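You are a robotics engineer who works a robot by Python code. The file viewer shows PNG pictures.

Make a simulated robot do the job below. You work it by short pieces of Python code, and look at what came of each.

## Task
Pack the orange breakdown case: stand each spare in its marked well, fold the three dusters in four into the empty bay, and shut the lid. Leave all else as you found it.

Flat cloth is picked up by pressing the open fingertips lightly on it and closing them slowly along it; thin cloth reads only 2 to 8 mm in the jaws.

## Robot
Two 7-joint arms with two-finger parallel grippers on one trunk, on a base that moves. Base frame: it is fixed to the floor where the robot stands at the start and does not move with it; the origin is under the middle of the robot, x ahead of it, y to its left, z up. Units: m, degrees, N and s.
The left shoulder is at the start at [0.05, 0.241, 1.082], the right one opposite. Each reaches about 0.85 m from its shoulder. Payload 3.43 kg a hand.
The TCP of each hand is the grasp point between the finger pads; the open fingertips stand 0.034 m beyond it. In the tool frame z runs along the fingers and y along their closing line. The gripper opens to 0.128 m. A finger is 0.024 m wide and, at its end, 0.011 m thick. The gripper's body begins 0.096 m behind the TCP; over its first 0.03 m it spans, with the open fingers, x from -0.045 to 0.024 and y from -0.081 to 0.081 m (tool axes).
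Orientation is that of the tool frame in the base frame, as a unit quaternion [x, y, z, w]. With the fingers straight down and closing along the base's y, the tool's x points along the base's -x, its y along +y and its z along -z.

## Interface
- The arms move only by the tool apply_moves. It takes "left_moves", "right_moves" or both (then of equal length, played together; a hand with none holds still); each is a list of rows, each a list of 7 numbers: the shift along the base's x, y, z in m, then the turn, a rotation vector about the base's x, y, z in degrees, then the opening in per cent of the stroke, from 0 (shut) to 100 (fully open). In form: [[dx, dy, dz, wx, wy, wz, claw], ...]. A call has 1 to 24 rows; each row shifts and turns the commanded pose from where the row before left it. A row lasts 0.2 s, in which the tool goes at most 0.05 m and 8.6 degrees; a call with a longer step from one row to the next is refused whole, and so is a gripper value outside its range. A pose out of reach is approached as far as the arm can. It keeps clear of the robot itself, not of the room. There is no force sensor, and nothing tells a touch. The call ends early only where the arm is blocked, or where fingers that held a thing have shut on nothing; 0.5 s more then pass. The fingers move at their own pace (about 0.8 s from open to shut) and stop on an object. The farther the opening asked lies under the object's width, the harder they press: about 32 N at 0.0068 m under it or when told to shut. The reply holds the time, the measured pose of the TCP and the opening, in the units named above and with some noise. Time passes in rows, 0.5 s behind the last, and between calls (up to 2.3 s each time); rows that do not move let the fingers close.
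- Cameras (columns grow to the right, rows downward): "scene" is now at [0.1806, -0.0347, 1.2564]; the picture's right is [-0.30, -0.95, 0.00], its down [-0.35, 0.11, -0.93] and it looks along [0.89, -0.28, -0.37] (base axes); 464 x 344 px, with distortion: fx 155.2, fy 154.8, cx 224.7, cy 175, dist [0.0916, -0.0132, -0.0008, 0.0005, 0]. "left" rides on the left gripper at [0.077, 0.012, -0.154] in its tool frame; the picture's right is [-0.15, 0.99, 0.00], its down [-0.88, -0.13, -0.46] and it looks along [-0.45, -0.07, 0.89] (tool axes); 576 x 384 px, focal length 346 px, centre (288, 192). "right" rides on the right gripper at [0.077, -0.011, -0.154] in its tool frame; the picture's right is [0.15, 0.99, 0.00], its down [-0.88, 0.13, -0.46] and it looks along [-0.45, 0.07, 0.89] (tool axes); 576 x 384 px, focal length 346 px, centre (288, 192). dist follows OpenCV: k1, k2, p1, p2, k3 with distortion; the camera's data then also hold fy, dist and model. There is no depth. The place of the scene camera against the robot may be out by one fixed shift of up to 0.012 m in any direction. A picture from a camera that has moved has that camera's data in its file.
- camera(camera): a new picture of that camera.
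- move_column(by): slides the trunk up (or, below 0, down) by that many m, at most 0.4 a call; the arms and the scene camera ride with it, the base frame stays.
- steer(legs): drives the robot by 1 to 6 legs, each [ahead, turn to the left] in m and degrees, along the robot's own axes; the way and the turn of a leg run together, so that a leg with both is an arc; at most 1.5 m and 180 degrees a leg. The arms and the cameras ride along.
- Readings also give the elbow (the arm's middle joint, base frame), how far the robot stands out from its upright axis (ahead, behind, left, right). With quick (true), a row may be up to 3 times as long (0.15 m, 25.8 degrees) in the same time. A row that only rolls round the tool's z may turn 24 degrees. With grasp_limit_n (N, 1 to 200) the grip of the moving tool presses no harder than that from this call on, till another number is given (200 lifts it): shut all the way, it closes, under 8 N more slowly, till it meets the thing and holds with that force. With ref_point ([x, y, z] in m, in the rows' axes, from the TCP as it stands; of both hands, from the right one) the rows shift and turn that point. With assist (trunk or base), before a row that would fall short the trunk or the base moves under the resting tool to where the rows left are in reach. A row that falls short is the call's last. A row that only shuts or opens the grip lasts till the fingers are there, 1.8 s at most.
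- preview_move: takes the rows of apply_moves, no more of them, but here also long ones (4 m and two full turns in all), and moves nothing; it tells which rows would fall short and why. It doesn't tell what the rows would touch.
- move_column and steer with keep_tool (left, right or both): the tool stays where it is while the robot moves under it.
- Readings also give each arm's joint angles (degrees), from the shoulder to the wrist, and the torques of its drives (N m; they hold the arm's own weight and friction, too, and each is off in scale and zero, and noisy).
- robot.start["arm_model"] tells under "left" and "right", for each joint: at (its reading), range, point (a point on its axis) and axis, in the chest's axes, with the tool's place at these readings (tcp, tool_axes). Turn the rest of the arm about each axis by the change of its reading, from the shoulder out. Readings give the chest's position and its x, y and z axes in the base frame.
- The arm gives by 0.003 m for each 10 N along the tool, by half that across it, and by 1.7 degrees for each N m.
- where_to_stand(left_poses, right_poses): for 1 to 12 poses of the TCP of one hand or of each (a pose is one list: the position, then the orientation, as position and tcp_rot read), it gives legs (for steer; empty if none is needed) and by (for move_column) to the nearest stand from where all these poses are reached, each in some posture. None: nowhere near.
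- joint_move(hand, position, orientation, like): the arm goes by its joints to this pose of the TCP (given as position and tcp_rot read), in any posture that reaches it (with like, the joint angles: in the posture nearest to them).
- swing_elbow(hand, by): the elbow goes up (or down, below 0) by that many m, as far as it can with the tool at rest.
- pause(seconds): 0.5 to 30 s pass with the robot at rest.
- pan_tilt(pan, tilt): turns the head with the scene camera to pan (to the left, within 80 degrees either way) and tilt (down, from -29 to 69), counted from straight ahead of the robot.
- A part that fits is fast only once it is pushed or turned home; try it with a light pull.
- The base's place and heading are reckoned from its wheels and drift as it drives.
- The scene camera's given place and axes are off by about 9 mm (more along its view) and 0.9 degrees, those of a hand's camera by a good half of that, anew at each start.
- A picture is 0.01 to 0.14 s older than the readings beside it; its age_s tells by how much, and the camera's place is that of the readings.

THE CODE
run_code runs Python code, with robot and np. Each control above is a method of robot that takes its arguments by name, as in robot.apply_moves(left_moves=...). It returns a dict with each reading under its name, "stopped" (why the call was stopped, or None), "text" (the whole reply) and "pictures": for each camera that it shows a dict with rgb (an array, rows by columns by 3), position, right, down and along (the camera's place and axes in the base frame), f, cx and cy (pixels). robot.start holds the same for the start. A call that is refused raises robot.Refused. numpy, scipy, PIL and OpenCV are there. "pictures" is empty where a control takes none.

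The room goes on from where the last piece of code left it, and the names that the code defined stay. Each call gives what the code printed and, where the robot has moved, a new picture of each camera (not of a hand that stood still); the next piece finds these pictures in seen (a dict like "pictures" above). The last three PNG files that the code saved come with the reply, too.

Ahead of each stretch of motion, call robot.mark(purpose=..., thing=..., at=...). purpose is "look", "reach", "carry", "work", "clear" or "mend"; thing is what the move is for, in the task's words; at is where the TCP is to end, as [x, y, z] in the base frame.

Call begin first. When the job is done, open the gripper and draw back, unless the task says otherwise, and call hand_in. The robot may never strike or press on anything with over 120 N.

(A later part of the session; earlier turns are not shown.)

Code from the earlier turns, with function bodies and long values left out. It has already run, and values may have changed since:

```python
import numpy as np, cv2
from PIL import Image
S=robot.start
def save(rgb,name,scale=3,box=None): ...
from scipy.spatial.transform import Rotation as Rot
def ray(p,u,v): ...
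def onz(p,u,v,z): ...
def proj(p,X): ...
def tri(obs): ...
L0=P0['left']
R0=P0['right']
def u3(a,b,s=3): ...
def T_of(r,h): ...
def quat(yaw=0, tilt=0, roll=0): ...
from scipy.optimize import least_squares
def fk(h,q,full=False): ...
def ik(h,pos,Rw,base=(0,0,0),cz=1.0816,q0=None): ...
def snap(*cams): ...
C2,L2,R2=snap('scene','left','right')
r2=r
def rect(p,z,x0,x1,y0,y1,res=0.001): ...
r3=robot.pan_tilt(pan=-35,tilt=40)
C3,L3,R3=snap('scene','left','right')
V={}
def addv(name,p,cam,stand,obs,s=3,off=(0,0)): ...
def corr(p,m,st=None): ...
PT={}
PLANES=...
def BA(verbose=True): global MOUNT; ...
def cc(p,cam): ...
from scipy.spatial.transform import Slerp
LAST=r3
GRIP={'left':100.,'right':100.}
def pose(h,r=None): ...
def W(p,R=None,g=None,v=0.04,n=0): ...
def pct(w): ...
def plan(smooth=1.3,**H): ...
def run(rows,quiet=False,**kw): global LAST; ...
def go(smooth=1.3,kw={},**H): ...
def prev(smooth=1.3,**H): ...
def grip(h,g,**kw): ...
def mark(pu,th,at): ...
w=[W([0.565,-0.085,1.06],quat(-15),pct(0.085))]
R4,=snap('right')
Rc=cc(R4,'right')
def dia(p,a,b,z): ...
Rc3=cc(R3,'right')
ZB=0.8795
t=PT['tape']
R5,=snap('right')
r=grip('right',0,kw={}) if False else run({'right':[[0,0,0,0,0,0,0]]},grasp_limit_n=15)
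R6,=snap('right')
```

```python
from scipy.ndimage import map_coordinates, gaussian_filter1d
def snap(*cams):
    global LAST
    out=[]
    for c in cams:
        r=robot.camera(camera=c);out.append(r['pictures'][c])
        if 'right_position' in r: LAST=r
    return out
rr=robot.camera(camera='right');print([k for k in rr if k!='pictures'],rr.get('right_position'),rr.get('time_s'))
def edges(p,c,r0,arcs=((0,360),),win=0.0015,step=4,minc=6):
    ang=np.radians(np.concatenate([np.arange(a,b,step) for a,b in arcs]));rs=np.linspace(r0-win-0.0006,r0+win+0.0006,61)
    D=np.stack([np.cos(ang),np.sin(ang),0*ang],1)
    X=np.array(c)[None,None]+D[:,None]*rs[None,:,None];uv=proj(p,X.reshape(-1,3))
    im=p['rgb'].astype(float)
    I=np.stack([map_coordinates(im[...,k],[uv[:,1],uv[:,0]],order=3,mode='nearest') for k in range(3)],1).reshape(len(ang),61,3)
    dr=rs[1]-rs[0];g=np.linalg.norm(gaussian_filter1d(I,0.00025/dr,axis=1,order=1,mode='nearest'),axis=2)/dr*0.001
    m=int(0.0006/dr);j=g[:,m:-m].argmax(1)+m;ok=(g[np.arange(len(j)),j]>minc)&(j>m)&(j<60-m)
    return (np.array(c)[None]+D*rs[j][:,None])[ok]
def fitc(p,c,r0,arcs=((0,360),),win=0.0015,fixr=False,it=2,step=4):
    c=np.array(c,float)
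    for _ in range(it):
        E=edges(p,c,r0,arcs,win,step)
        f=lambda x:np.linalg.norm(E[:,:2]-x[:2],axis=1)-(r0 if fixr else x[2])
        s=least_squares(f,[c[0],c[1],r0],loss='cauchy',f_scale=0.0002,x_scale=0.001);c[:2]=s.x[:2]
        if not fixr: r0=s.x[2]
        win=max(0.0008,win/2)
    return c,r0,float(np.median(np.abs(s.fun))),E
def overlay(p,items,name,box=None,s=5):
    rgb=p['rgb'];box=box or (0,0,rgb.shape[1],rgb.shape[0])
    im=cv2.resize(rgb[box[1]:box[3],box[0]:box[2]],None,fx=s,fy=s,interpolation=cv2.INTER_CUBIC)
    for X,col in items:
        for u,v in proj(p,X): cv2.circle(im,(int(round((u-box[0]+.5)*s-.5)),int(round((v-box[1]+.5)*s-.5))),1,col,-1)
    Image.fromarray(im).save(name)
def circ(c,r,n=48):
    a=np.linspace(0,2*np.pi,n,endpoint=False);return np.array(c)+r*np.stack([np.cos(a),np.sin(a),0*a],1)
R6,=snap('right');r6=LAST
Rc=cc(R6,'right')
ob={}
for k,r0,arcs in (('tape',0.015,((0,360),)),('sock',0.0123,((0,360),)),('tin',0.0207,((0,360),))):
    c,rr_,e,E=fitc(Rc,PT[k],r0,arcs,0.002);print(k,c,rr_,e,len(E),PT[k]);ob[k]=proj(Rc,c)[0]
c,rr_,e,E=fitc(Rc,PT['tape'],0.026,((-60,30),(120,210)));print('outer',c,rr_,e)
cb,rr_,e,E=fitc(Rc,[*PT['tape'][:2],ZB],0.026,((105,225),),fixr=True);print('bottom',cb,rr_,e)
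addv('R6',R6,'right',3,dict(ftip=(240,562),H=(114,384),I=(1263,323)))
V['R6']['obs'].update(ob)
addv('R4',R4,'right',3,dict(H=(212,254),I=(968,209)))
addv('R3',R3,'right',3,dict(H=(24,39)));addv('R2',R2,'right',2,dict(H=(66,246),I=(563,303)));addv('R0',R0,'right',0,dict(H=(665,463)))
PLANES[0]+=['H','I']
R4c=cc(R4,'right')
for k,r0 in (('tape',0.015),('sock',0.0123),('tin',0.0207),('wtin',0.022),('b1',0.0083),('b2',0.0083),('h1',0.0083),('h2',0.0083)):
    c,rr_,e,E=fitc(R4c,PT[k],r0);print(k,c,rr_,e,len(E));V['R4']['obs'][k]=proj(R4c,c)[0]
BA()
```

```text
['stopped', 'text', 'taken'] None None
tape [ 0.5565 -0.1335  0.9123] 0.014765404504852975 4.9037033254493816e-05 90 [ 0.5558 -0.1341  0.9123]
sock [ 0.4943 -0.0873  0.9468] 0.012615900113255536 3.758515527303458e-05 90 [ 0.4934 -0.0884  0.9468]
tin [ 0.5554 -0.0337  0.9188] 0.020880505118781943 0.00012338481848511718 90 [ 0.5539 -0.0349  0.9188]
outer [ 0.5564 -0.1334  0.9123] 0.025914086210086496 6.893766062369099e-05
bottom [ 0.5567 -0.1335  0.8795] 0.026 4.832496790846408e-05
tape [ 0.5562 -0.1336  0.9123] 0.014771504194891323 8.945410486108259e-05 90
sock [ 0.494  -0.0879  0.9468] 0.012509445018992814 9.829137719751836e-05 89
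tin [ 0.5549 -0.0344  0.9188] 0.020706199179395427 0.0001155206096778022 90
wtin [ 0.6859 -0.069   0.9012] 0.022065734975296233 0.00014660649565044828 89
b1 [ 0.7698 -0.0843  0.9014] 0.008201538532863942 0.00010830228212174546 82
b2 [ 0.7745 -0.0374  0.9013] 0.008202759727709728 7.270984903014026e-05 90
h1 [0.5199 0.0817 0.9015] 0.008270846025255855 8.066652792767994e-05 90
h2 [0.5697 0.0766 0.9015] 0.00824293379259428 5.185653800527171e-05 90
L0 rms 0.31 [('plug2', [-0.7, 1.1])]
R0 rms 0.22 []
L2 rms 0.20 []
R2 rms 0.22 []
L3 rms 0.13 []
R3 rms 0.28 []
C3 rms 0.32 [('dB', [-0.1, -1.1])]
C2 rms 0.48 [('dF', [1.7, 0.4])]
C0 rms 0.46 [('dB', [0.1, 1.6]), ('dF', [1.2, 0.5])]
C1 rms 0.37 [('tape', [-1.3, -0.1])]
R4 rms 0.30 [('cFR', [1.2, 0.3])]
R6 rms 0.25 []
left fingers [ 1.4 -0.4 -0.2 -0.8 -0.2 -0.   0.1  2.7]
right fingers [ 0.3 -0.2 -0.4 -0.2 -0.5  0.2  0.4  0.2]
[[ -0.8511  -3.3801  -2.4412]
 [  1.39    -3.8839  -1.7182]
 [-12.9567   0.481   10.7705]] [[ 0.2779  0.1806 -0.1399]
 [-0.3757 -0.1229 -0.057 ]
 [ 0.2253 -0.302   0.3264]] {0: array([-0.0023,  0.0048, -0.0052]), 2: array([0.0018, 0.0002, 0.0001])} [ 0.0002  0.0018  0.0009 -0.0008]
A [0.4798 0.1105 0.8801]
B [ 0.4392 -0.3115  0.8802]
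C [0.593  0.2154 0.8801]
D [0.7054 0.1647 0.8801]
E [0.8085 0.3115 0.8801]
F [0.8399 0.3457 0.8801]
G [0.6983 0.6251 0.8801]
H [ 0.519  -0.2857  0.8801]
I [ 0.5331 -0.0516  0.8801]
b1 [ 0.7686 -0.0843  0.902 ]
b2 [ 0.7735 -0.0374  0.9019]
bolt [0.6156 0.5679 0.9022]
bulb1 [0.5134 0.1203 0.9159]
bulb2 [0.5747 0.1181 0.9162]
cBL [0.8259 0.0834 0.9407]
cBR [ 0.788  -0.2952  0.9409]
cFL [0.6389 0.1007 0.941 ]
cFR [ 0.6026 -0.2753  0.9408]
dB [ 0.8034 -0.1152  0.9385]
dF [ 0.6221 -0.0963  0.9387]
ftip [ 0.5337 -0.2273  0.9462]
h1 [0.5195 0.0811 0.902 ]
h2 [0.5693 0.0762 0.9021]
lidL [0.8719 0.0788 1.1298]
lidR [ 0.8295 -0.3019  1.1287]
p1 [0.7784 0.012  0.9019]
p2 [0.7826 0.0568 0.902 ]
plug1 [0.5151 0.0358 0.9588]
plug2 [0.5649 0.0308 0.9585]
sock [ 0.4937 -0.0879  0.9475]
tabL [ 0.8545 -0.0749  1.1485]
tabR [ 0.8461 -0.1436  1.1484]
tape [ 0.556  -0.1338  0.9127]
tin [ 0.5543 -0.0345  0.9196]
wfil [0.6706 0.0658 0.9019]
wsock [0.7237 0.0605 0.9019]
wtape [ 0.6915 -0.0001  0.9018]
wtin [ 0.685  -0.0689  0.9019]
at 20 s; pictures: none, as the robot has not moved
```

```python
ZB=0.880;ZF=0.902
def camB(p): return np.stack([p['right'],p['down'],p['along']],1)
CT={}
for h,prs in (('left',[(L0,S),(L2,r2),(L3,r3)]),('right',[(R0,S),(R2,r2),(R3,r3)])):
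    ts=[];Rs=[]
    for p,r_ in prs:
        t,Rm=T_of(r_,h);ts.append(Rm.T@(p['position']-t));Rs.append(Rot.from_matrix(Rm.T@camB(p)))
    CT[h]=(np.mean(ts,0),Rot.concatenate(Rs).mean());print(h,np.array(ts))
def tool_of(p,h):
    R_=Rot.from_matrix(camB(p))*CT[h][1].inv();return p['position']-R_.apply(CT[h][0]),R_
def snap(*cams): return [robot.camera(camera=c)['pictures'][c] for c in cams]
CMD={}
def sync(h):
    ps=[tool_of(snap(h)[0],h) for _ in range(4)]
    CMD[h]=(np.mean([a for a,b in ps],0),Rot.concatenate([b for a,b in ps]).mean());return ps
for h in ('left','right'):
    ps=sync(h);print(h,CMD[h][0],CMD[h][1].as_quat(),np.std([a for a,b in ps],0))
def pose(h,r=None): return CMD[h]
def run(rows,quiet=False,**kw):
    global LAST
    N=len(next(iter(rows.values())));nch=int(np.ceil(N/24));sz=int(np.ceil(N/nch))
    for a in range(0,N,sz):
        r=robot.apply_moves(**{h+'_moves':v[a:a+sz] for h,v in rows.items()},**kw);LAST=r
        for h,v in rows.items():
            GRIP[h]=v[a:a+sz][-1][6];p,R_=CMD[h]
            for w in v[a:a+sz]: p=p+np.array(w[:3]);R_=Rot.from_rotvec(w[3:6],degrees=True)*R_
            CMD[h]=(p,R_)
        short='short' in r['text'] 
        if r['stopped'] or short:
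            print('STOPPED',r['stopped'],r['text'][:600])
            for h in rows: CMD[h]=(np.array(r[h+'_position']),Rot.from_quat(r[h+'_tcp_rot']))
            raise RuntimeError('stopped')
    if not quiet:
        for h in rows: print(h,'t',r['time_s'],'N',N,np.array(r[h+'_position']),'err',np.round((np.array(r[h+'_position'])-CMD[h][0])*1000,1),'w',r[h+'_grip_width'],'q',r[h+'_joint angles'],'cz',r['chest position'][2])
    return r
WR=dict(wtape=0.027,wtin=0.022,wsock=0.0133,wfil=0.0172,b1=0.0083,b2=0.0083,p1=0.0078,p2=0.0078)
Rc=cc(snap('right')[0],'right')
cb,rr_,e,E=fitc(Rc,[*PT['tape'][:2],ZB],0.026,((105,225),),fixr=True)
HOLD=CMD['right'][1].inv().apply(cb-CMD['right'][0]);print(cb,HOLD)
def tcp_for(X,R_): return np.array(X)-R_.apply(HOLD)
Rq=CMD['right'][1];p0=CMD['right'][0]
tg=tcp_for([*PT['wtape'][:2],ZF+0.012],Rq)
mark('carry','tape roll',tg-[0,0,0.031])
r=go(right=[W(p0+[0,0,0.03],v=0.025),W(p0+[0.01,0.01,0.085]),W(tg+[-0.015,-0.015,0.05]),W(tg+[0,0,0.02],v=0.025),W(tg,v=0.015)])
```

```text
left [[ 0.0769  0.0111 -0.154 ]
 [ 0.0769  0.0111 -0.154 ]
 [ 0.077   0.0111 -0.1539]]
right [[ 0.0769 -0.0126 -0.154 ]
 [ 0.0768 -0.0126 -0.154 ]
 [ 0.0769 -0.0125 -0.154 ]]
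left [0.6363 0.4099 1.263 ] [0.0442 0.999  0.     0.001 ] [0. 0. 0.]
right [ 0.5557 -0.133   0.9338] [ 0.1317  0.9913 -0.0013  0.0025] [0. 0. 0.]
[ 0.5565 -0.1335  0.88  ] [-0.0006 -0.0001  0.0538]
right t 22.8 N 11 [ 0.6906 -0.0002  0.9673] err [-0.  -0.5 -0.5] w 0.0512 q [122.8, 42.4, -117.6, 84.5, -66.5, 88.3, -134.0] cz 1.081
at 23 s; pictures: scene, right
```

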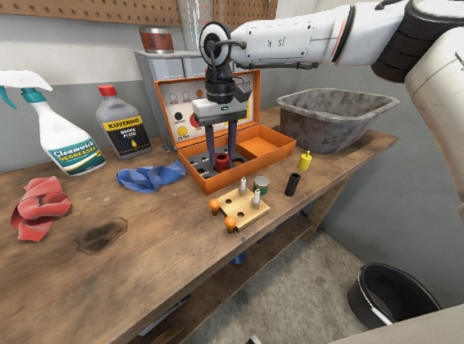

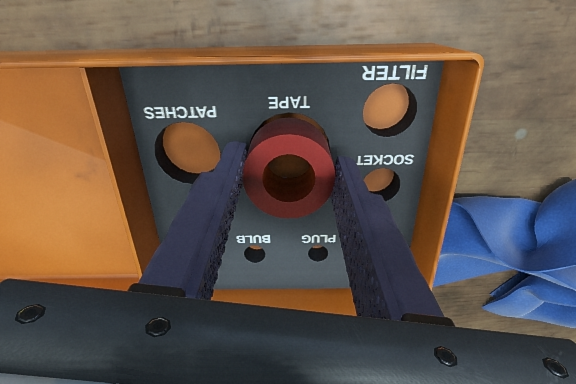

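```python
R7,=snap('right');Rc=cc(R7,'right')
t,R_=tool_of(R7,'right');print(t-CMD['right'][0])
ob=t+R_.apply(HOLD)
items=[(circ(PT[k],WR[k]),(0,255,0)) for k in WR]+[(circ(ob,0.026),(255,255,0))]
overlay(Rc,items,'a.png',(120,40,480,330),5)
for k in WR:
    try:
        c,rr_,e,E=fitc(Rc,PT[k],WR[k]);print(k,(c-PT[k])*1000,rr_,e,len(E))
    except Exception as ex: print(k,ex)
```

```text
[ 0.0002 -0.0005 -0.0005]
wtape [0.8846 0.1109 0.    ] 0.026681424060646757 0.00020338255129027406 58
wtin [ 1.098  -0.2689  0.    ] 0.022058483831810402 0.00010649727163831654 75
wsock [1.1968 0.282  0.    ] 0.013415040185281647 9.064781501512409e-05 64
wfil [1.7013 0.2564 0.    ] 0.016922476301786504 9.51490362112832e-05 88
b1 [0.1827 0.2731 0.    ] 0.007757265636689141 9.535142533138863e-05 15
b2 [ 1.0435 -0.3037  0.    ] 0.008292187709721238 6.948364803799952e-05 86
p1 [1.0822 0.1373 0.    ] 0.007826499020995826 8.509307293050501e-05 81
p2 [-0.1873  0.3692  0.    ] 0.006944993581849395 0.00015743691807721316 36
at 23 s; pictures: a.png
```

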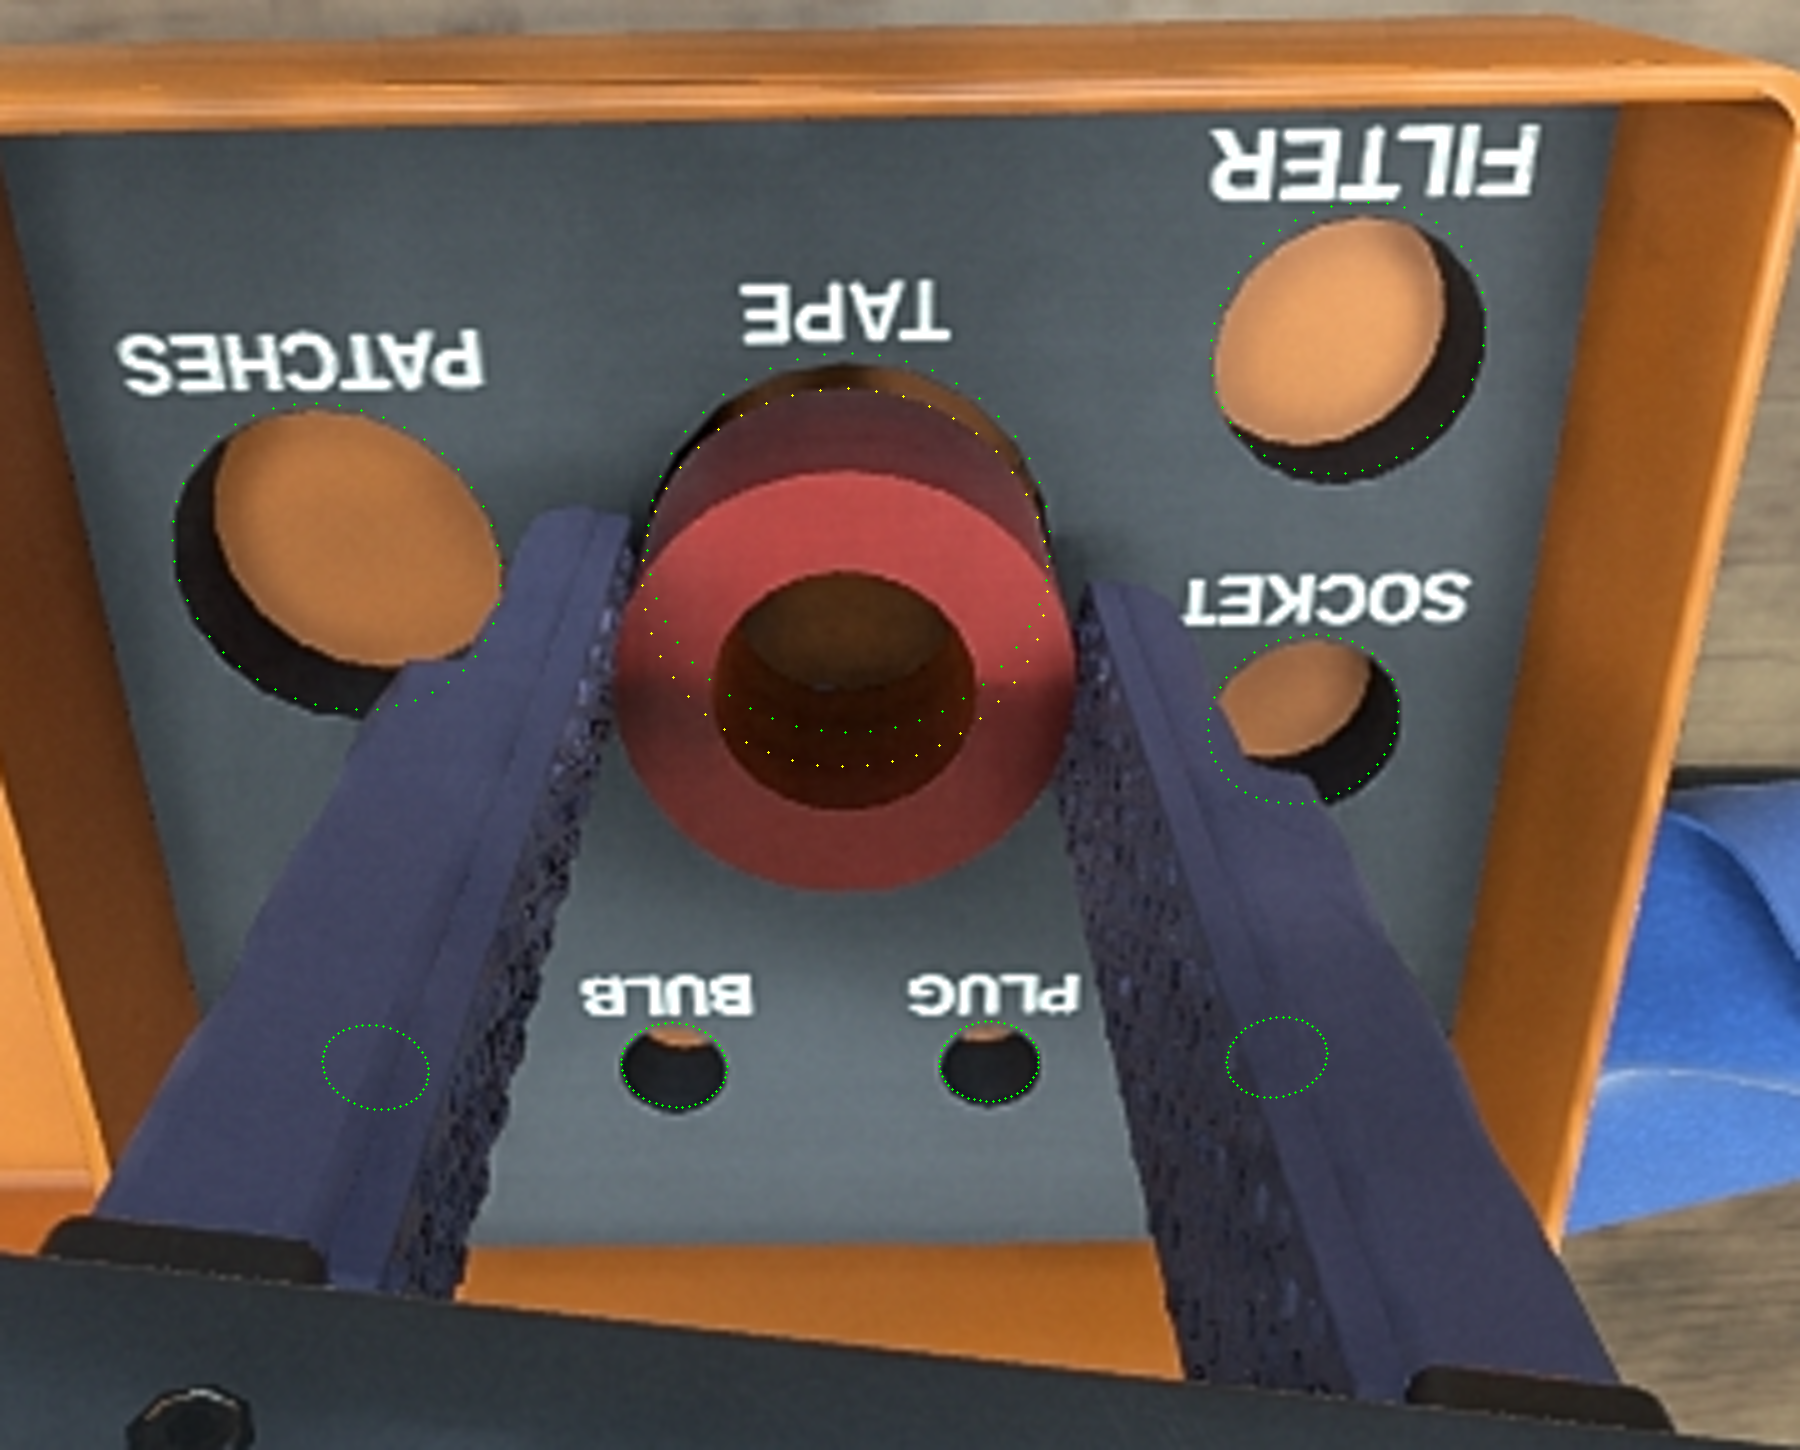

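```python
cw,rr_,e,E=fitc(Rc,PT['wtape']+[0.001,0,0],0.027,((110,215),),fixr=True);print((cw-PT['wtape'])*1000,e)
ct,rr_,e,E=fitc(Rc,ob+[0,0,0.0327],0.0148);print('tape top vs expected',(ct-ob)*1000)
addv('R7',R7,'right',3,{})
for k in ('wtin','wsock','wfil','b2','p1'):
    c,rr_,e,E=fitc(Rc,PT[k]+[0.001,0,0],WR[k]);V['R7']['obs'][k]=proj(Rc,c)[0]
V['R7']['obs']['wtape']=proj(Rc,cw)[0]
d=cw-ob;d[2]=0;print(d*1000)
p0=CMD['right'][0]
r=go(right=[W(p0+d+[0,0,-0.006],v=0.006),W(p0+d+[0,0,-0.0298],v=0.007)])
R8,=snap('right');Rc=cc(R8,'right');t,R_=tool_of(R8,'right');ob=t+R_.apply(HOLD)
ct,rr_,e,E=fitc(Rc,ob+[0,0,0.0327],0.0148);print('tape top vs expected',(ct-ob)*1000,rr_,ob)
overlay(Rc,[(circ(cw,0.027),(0,255,0))],'a.png',(170,60,410,270),5)
```

```text
[ 1.2551 -0.0019  0.    ] 0.00013270534553329674
tape top vs expected [-0.3517  0.1149 32.7   ]
[0.994  0.4703 0.    ]
right t 24.3 N 6 [0.6922 0.0004 0.9379] err [ 0.6 -0.4 -0.1] w 0.0512 q [120.8, 42.6, -119.7, 86.1, -67.6, 84.3, -133.4] cz 1.0816
tape top vs expected [-0.336   0.1052 32.7   ] 0.014758909164900925 [0.6933 0.0001 0.8839]
at 24 s; pictures: scene, right, a.png
```

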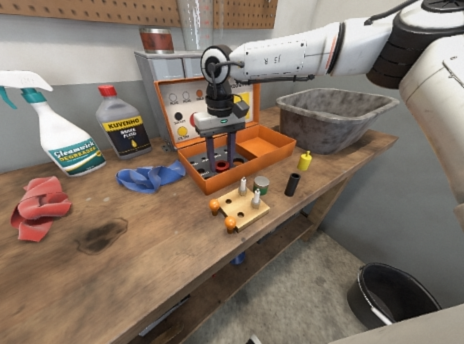

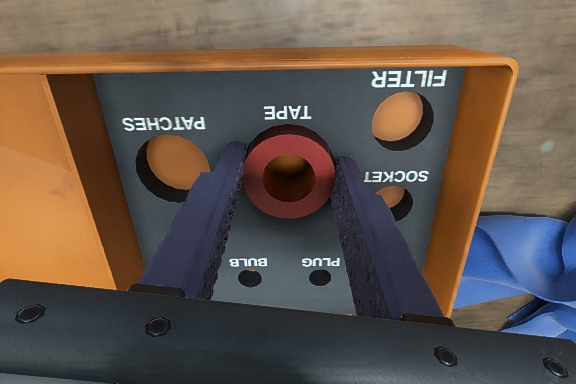

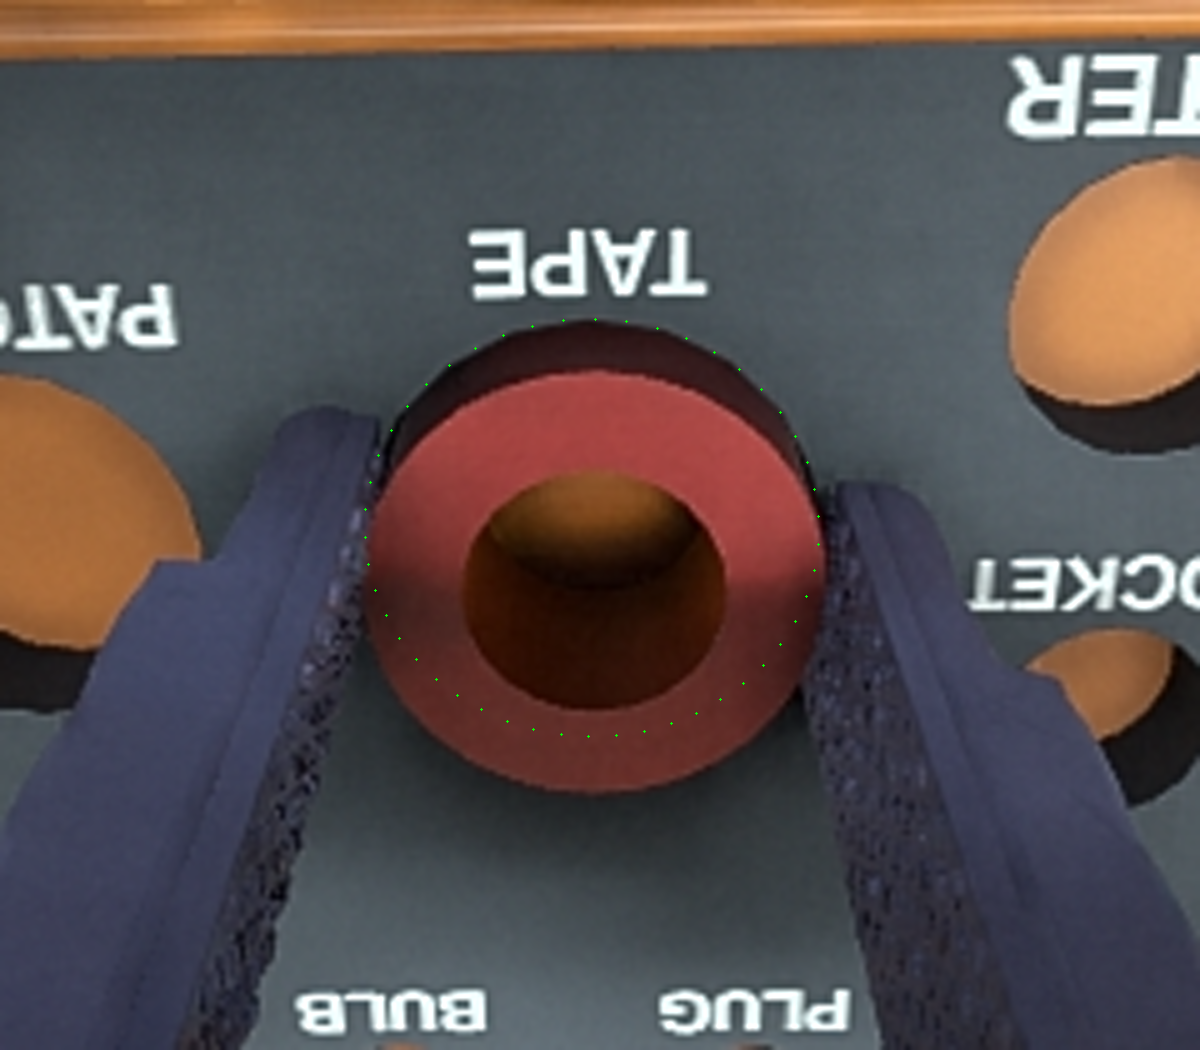

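```python
def release(h,w,**kw): return run({h:[[0,0,0,0,0,0,pct(w)]]},quiet=True,**kw)
p0=CMD['right'][0]
mark('clear','tape roll',p0+[0,0,0.07])
release('right',0.064)
f=PT['ftip']+[0.0005,0.0003,0]
mark('reach','filter',[f[0],f[1],0.967])
w=[W(p0+[0,0,0.03],v=0.03),W(p0+[-0.015,-0.02,0.075]),W([f[0]+0.01,f[1]+0.015,1.02],quat(-35),pct(0.03)),W([f[0],f[1],0.995],v=0.025),W([f[0],f[1],0.9675],v=0.014)]
prev(right=w)
r=go(right=w)
R9,=snap('right');save(R9['rgb'],'a.png',3)
```

```text
every row is in reach
right t 28.6 N 13 [ 0.5345 -0.227   0.9673] err [ 0.3 -0.  -0.2] w 0.0292 q [140.5, 83.5, -123.2, 94.3, -83.4, 106.8, -140.2] cz 1.082
at 29 s; pictures: scene, right, a.png
```

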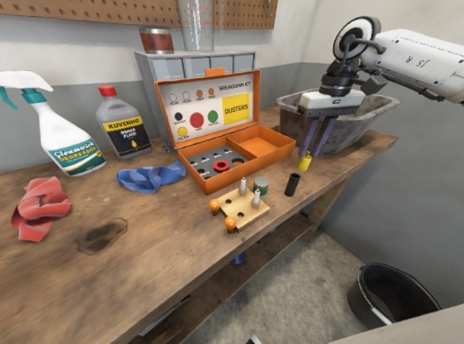

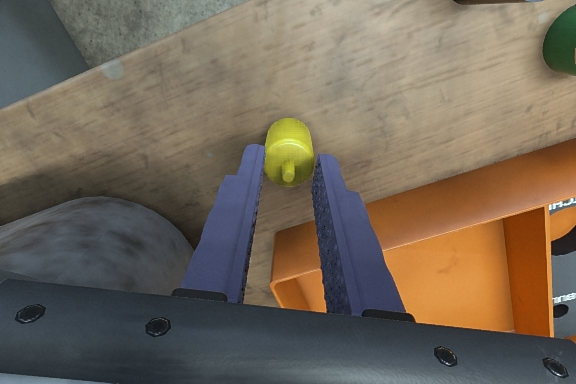

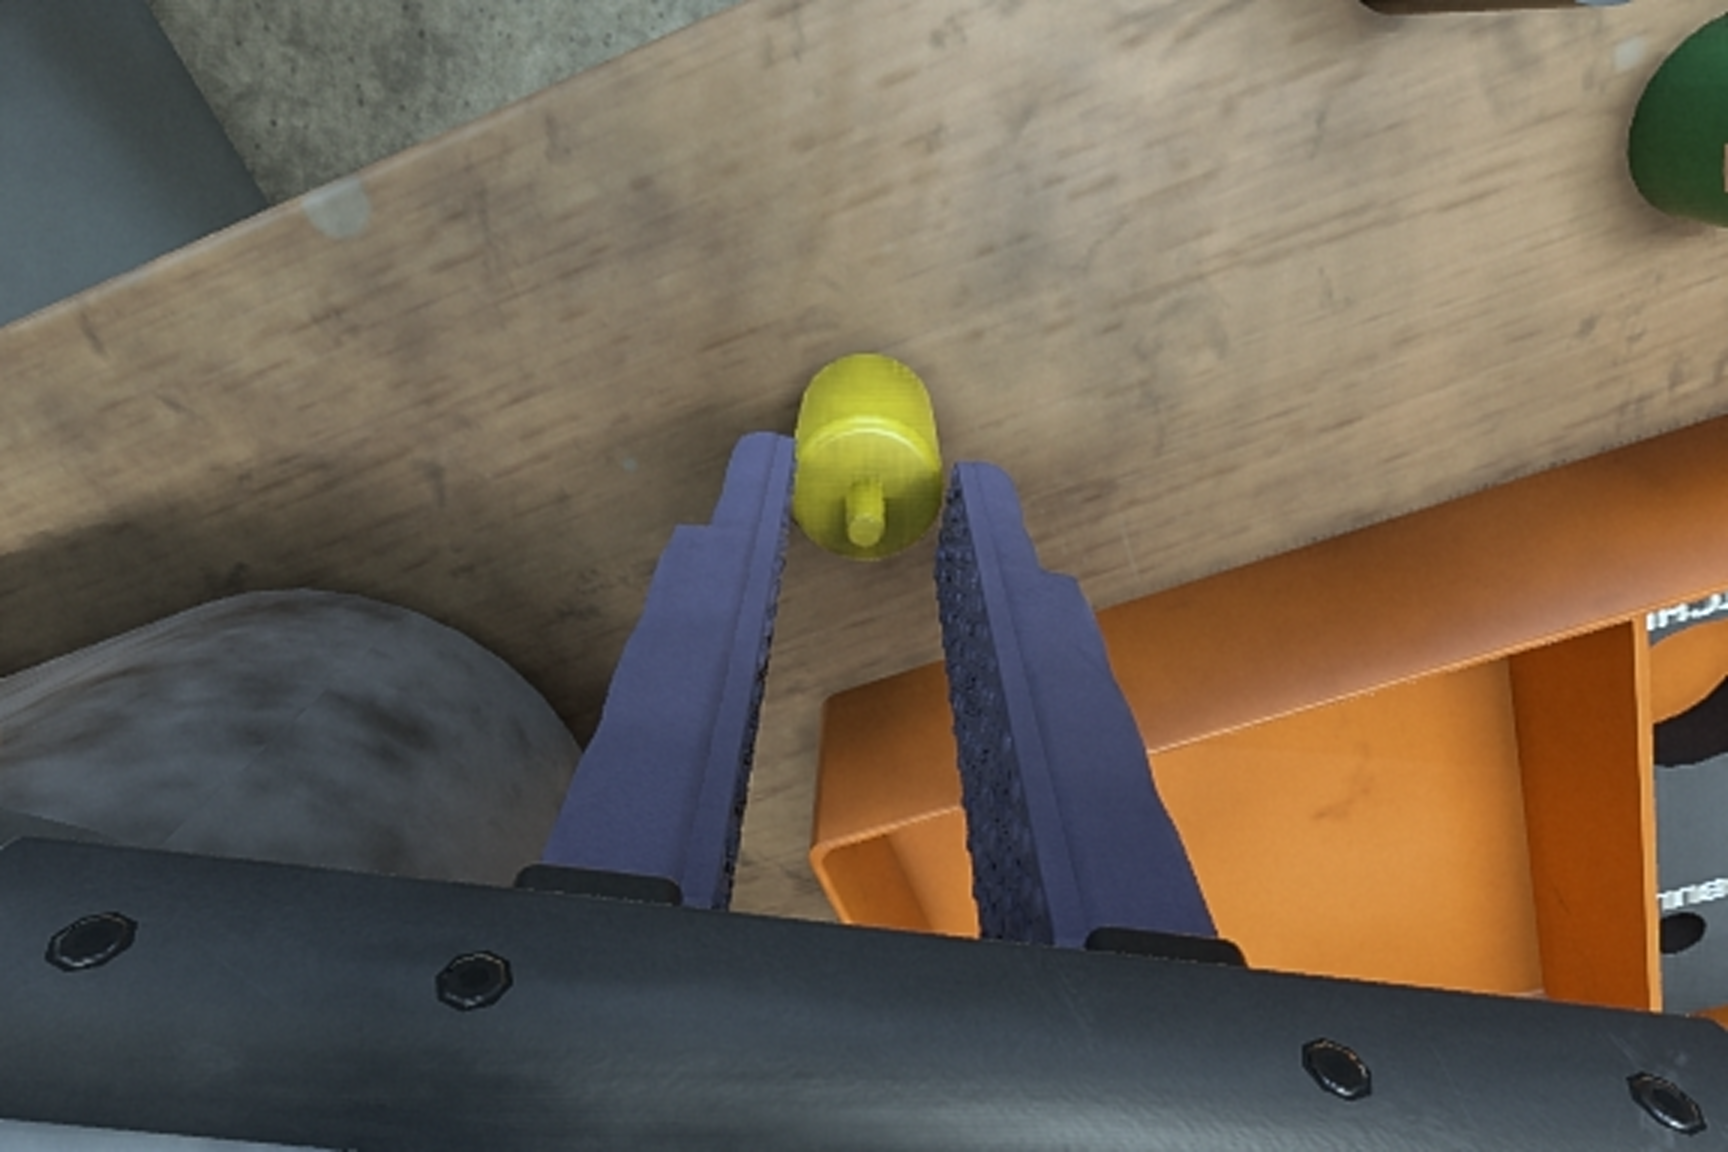

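```python
Rc=cc(snap('right')[0],'right')
c,rr_,e,E=fitc(Rc,[f[0],f[1],ZB],0.016,((85,205),),fixr=True);print('bottom',c,e)
for z in (0.926,0.928,0.930,0.932):
    c2,rr_,e,E=fitc(Rc,[c[0],c[1],z],0.0155,((-95,25),),fixr=True);print(z,(c2-c)*1000,e)
r=run({'right':[[0,0,0,0,0,0,0]]},grasp_limit_n=15)
R10,=snap('right');Rc=cc(R10,'right');t,R_=tool_of(R10,'right')
cb,rr_,e,E=fitc(Rc,c,0.016,((85,205),),fixr=True);print('bottom',cb,e)
HOLD=R_.inv().apply(cb-t);print(HOLD)
overlay(Rc,[(circ(cb,0.016),(255,0,0))],'a.png',(230,90,350,220),8)
```

```text
bottom [ 0.5349 -0.2271  0.88  ] 5.101744197231334e-05
0.926 [-0.5029 -0.0578 46.    ] 0.00019237745190865338
0.928 [-1.3881  0.464  48.    ] 0.0001624502716714802
0.93 [-1.4599  1.1941 50.    ] 0.00012621246641545368
0.932 [-0.477  -0.9554 52.    ] 9.074051003083936e-05
right t 30.2 N 1 [ 0.5345 -0.227   0.9673] err [ 0.3 -0.  -0.2] w 0.0061 q [140.5, 83.5, -123.2, 94.3, -83.4, 106.8, -140.2] cz 1.082
bottom [ 0.5349 -0.2271  0.88  ] 6.0246899457794614e-05
[ 0.     -0.0005  0.0873]
at 30 s; pictures: scene, right, a.png
```

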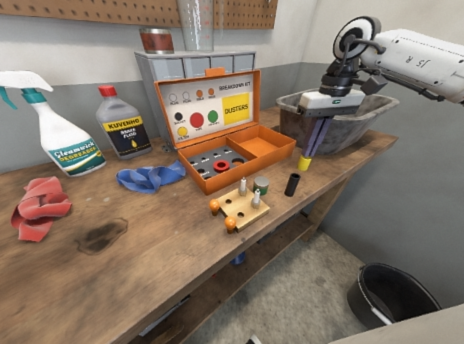

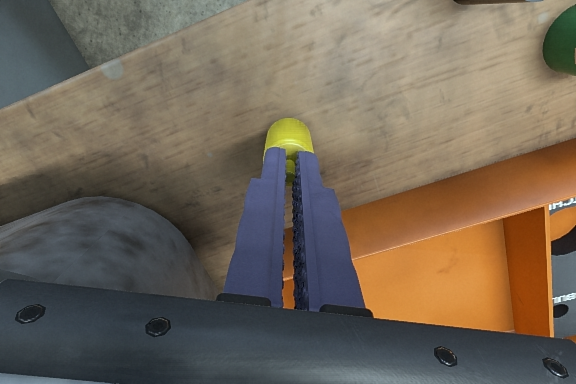

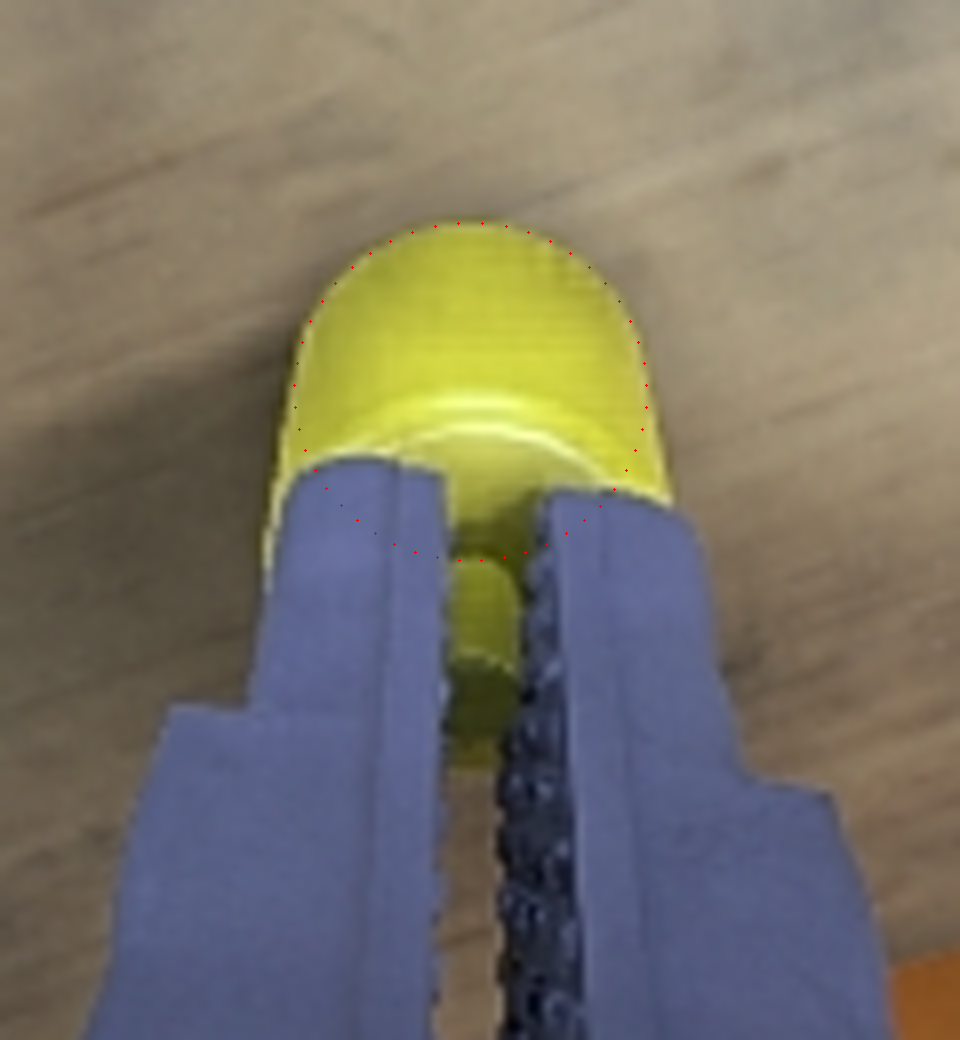

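```python
WELL={k:np.array([PT[k][0]+0.0012,PT[k][1],ZF]) for k in WR}
for k in ('wtin','wsock','wfil','b2','p1','wtape'): WELL[k]=onz(cc(R7,'right'),*V['R7']['obs'][k],ZF)
def carry(thing,well,yaw,hov=0.012,clear=0.968,up=0.03,via=None):
    p0,R0_=CMD['right'];Rq=quat(yaw) if np.isscalar(yaw) else yaw
    tg=tcp_for([*WELL[well][:2],ZF+hov],Rq);zc=tg[2]+clear-(ZF+hov)
    d=tg-p0;d[2]=0;d/=np.linalg.norm(d)
    mark('carry',thing,tg-[0,0,hov+0.019])
    w=[W(p0+[0,0,up],v=0.022),W([*(p0+0.012*d)[:2],zc],Slerp([0,1],Rot.concatenate([R0_,Rq]))(0.1))]+(via or [])+[W([*(tg-0.012*d)[:2],zc],Rq),W(tg+[0,0,0.022],v=0.025),W(tg,v=0.014)]
    return go(right=w)
def nearang(p,c): 
    d=p['position']-c;return np.degrees(np.arctan2(d[1],d[0]))
def lineup(well,ro,others=(),half=60,box=(200,60,380,240)):
    p,=snap('right');Rc=cc(p,'right');t,R_=tool_of(p,'right');ob=t+R_.apply(HOLD);a=nearang(Rc,ob)
    cb,_,e,E=fitc(Rc,ob,ro,((a-half,a+half),),win=0.0012,fixr=True,step=3);print('object bottom - expected',(cb-ob)*1000,'e',round(e*1000,2),len(E),'z',ob[2])
    cw,_,e,E2=fitc(Rc,WELL[well],WR[well],((a-half,a+half),),win=0.0012,fixr=True,step=3);print('well - model',(cw-WELL[well])*1000,'e',round(e*1000,2),len(E2))
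    for k in others:
        c,rr_,e,_=fitc(Rc,WELL[k],WR[k]);print('  ',k,(c-WELL[k])*1000,round(rr_,4),round(e*1000,2))
    overlay(Rc,[(circ(cb,ro),(255,0,0)),(circ(cw,WR[well]),(0,255,0))],'a.png',box,7)
    d=cw-cb;d[2]=0;print('shift mm',d*1000,'tool err',(t-CMD['right'][0])*1000)
    return d,cb,cw,Rc
r=carry('filter','wfil',-15)
```

```text
right t 33.5 N 15 [0.6731 0.0665 1.001 ] err [ 0.7  0.  -0.3] w 0.0061 q [126.0, 36.5, -114.7, 87.8, -61.6, 90.1, -125.5] cz 1.0817
at 34 s; pictures: scene, right
```

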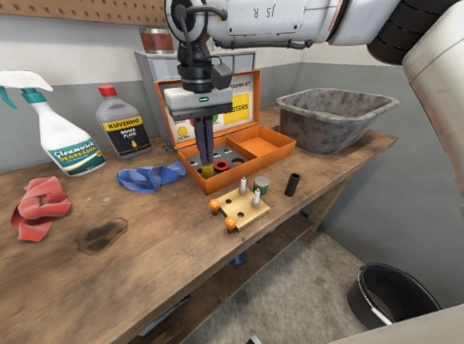

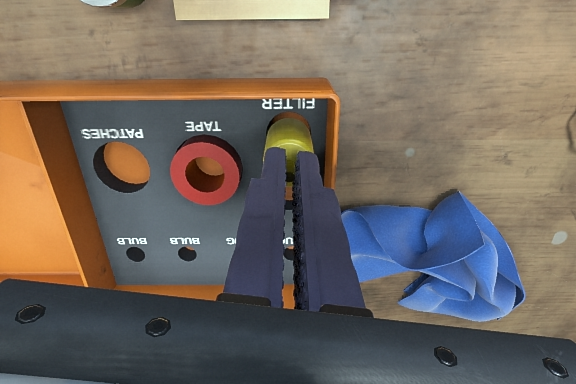

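```python
d,cb,cw,Rc=lineup('wfil',0.016,others=('p2','p1'))
```

```text
object bottom - expected [-0.0534 -0.0075  0.    ] e 0.09 40 z 0.9137098620894253
well - model [0.5228 0.2438 0.    ] e 0.15 40
   p2 [0.1963 0.8084 0.    ] 0.0081 0.22
   p1 [-1.6826  0.3295  0.    ] 0.0073 0.21
shift mm [-0.0543 -0.156   0.    ] tool err [ 0.969   0.3174 -0.291 ]
at 34 s; pictures: a.png
```

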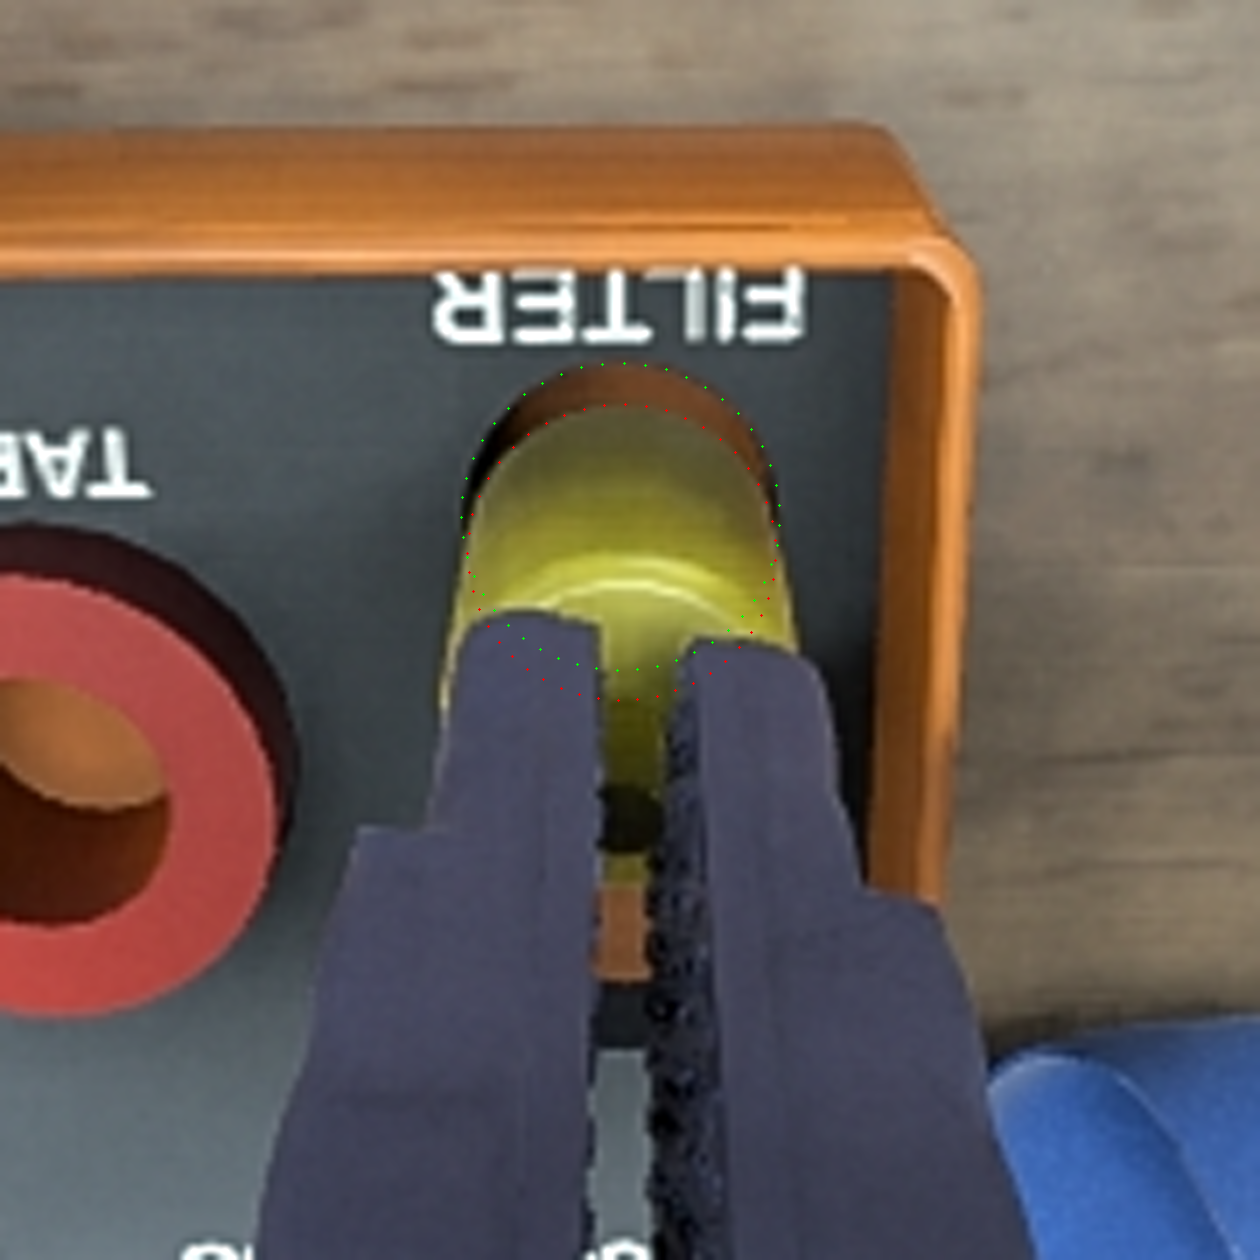

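```python
def insert(d,depth=0.030):
    p0=CMD['right'][0];a,=snap('right')
    r=go(right=[W(p0+d+[0,0,-0.006],v=0.006),W(p0+d+[0,0,-depth],v=0.007)])
    b,=snap('right');box=(220,80,360,230)
    Image.fromarray(np.hstack([cv2.resize(x['rgb'][box[1]:box[3],box[0]:box[2]],None,fx=5,fy=5,interpolation=cv2.INTER_CUBIC) for x in (a,b)])).save('b.png')
    return np.array(r['right_position'])-CMD['right'][0]
e=insert(d)
```

```text
right t 35.1 N 6 [0.6728 0.066  0.9713] err [ 0.4 -0.3 -0. ] w 0.0061 q [124.6, 37.2, -117.1, 90.4, -62.9, 86.1, -124.8] cz 1.0808
at 35 s; pictures: scene, right, b.png
```

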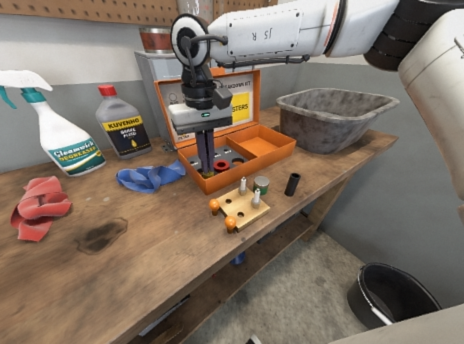

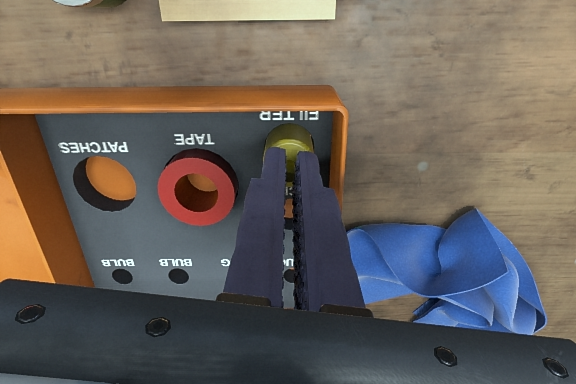

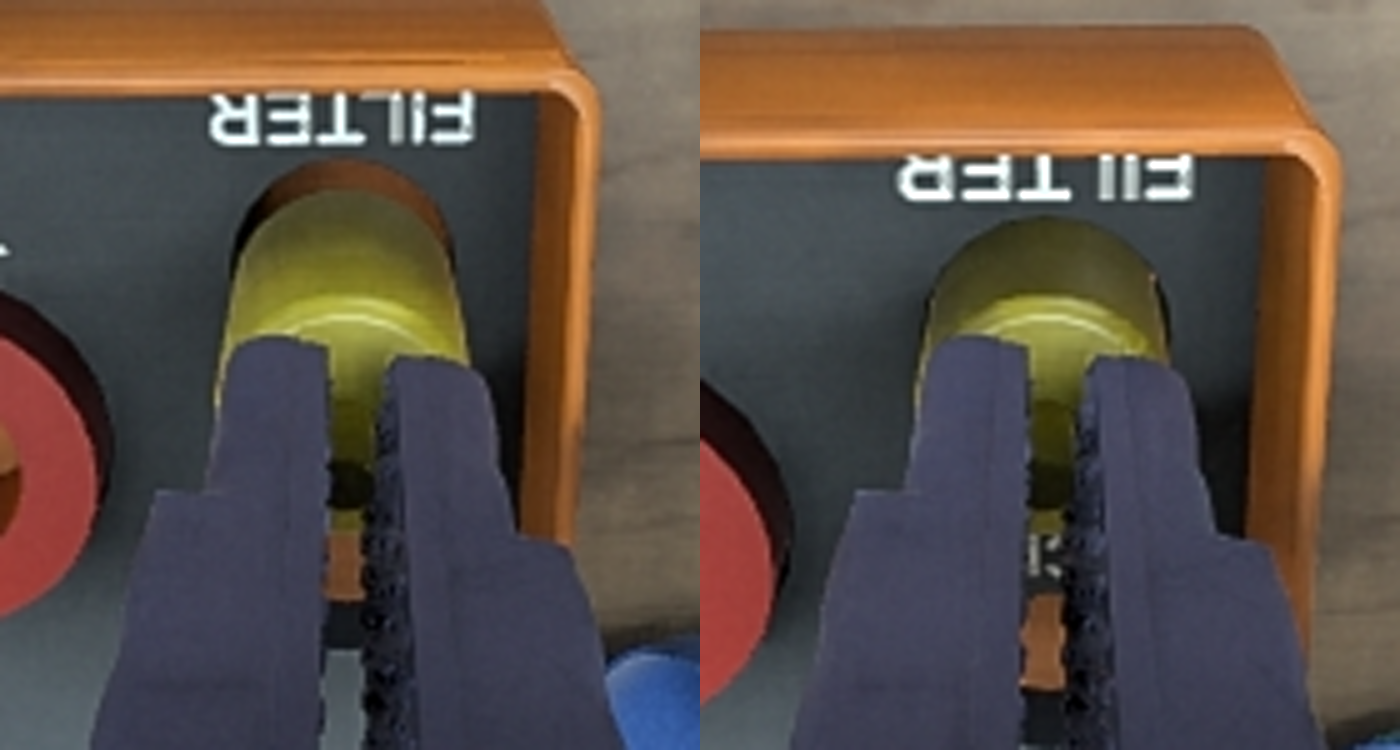

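```python
def fetch(prevthing,wrel,thing,X,ztip,yaw,wopen,clear=0.975,up=0.025,low=0.03):
    p0,R0_=CMD['right'];zc=clear+0.034;Rq=quat(yaw) if np.isscalar(yaw) else yaw
    mark('clear',prevthing,[p0[0],p0[1],zc]);release('right',wrel)
    tg=np.array([X[0],X[1],ztip])-Rq.apply([0,0,0.034]);d=tg-p0;d[2]=0;d/=np.linalg.norm(d)
    mark('reach',thing,tg)
    sl=Slerp([0,1],Rot.concatenate([R0_,Rq]))
    w=[W(p0+[0,0,up],v=0.022),W([*(p0+0.01*d)[:2],max(zc,p0[2]+up+0.005)],sl(0.08)),W([*(tg-0.012*d)[:2],max(zc,tg[2]+low+0.008)],Rq,pct(wopen)),W(tg+[0,0,low],v=0.025),W(tg,v=0.014)]
    return go(right=w)
def shut(h='right',n=15): return run({h:[[0,0,0,0,0,0,0]]},grasp_limit_n=n)
def inhand(X,ro,z=ZB,half=60,win=0.002):
    global HOLD
    p,=snap('right');Rc=cc(p,'right');t,R_=tool_of(p,'right');c=np.array([X[0],X[1],z]);a=nearang(Rc,c)
    cb,_,e,E=fitc(Rc,c,ro,((a-half,a+half),),win=win,fixr=True,step=3,it=3);HOLD=R_.inv().apply(cb-t);print('bottom',cb,'e',e*1000,len(E),'HOLD',HOLD)
    overlay(Rc,[(circ(cb,ro),(255,0,0))],'a.png',(220,80,360,230),7);return cb,Rc
s=PT['sock']+[0.0006,0.0005,0]
r=fetch('filter',0.016,'socket',s,0.928,-15,0.045)
p,=snap('right');Rc=cc(p,'right');c,rr_,e,E=fitc(Rc,s,0.0125);print(c,rr_,e,(c-CMD['right'][0])*1000)
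if np.linalg.norm((c-CMD['right'][0])[:2])<0.002:
    shut();cb,Rc=inhand(c,0.0125)
```

```text
right t 38.6 N 12 [ 0.4946 -0.088   0.9621] err [ 0.3 -0.6  0.1] w 0.0449 q [139.0, 83.9, -117.5, 122.0, -74.2, 105.6, -131.3] cz 1.0814
[ 0.4945 -0.0875  0.9475] 0.012474332562720913 5.122680386948977e-05 [  0.2193  -0.0518 -14.5436]
right t 40.5 N 1 [ 0.4947 -0.0878  0.9622] err [ 0.4 -0.4  0.2] w 0.0239 q [139.0, 83.9, -117.5, 122.1, -74.2, 105.6, -131.3] cz 1.0814
bottom [ 0.4942 -0.0877  0.88  ] e 0.045893526290952634 40 HOLD [ 0.0005 -0.0001  0.0823]
at 41 s; pictures: scene, right, a.png
```

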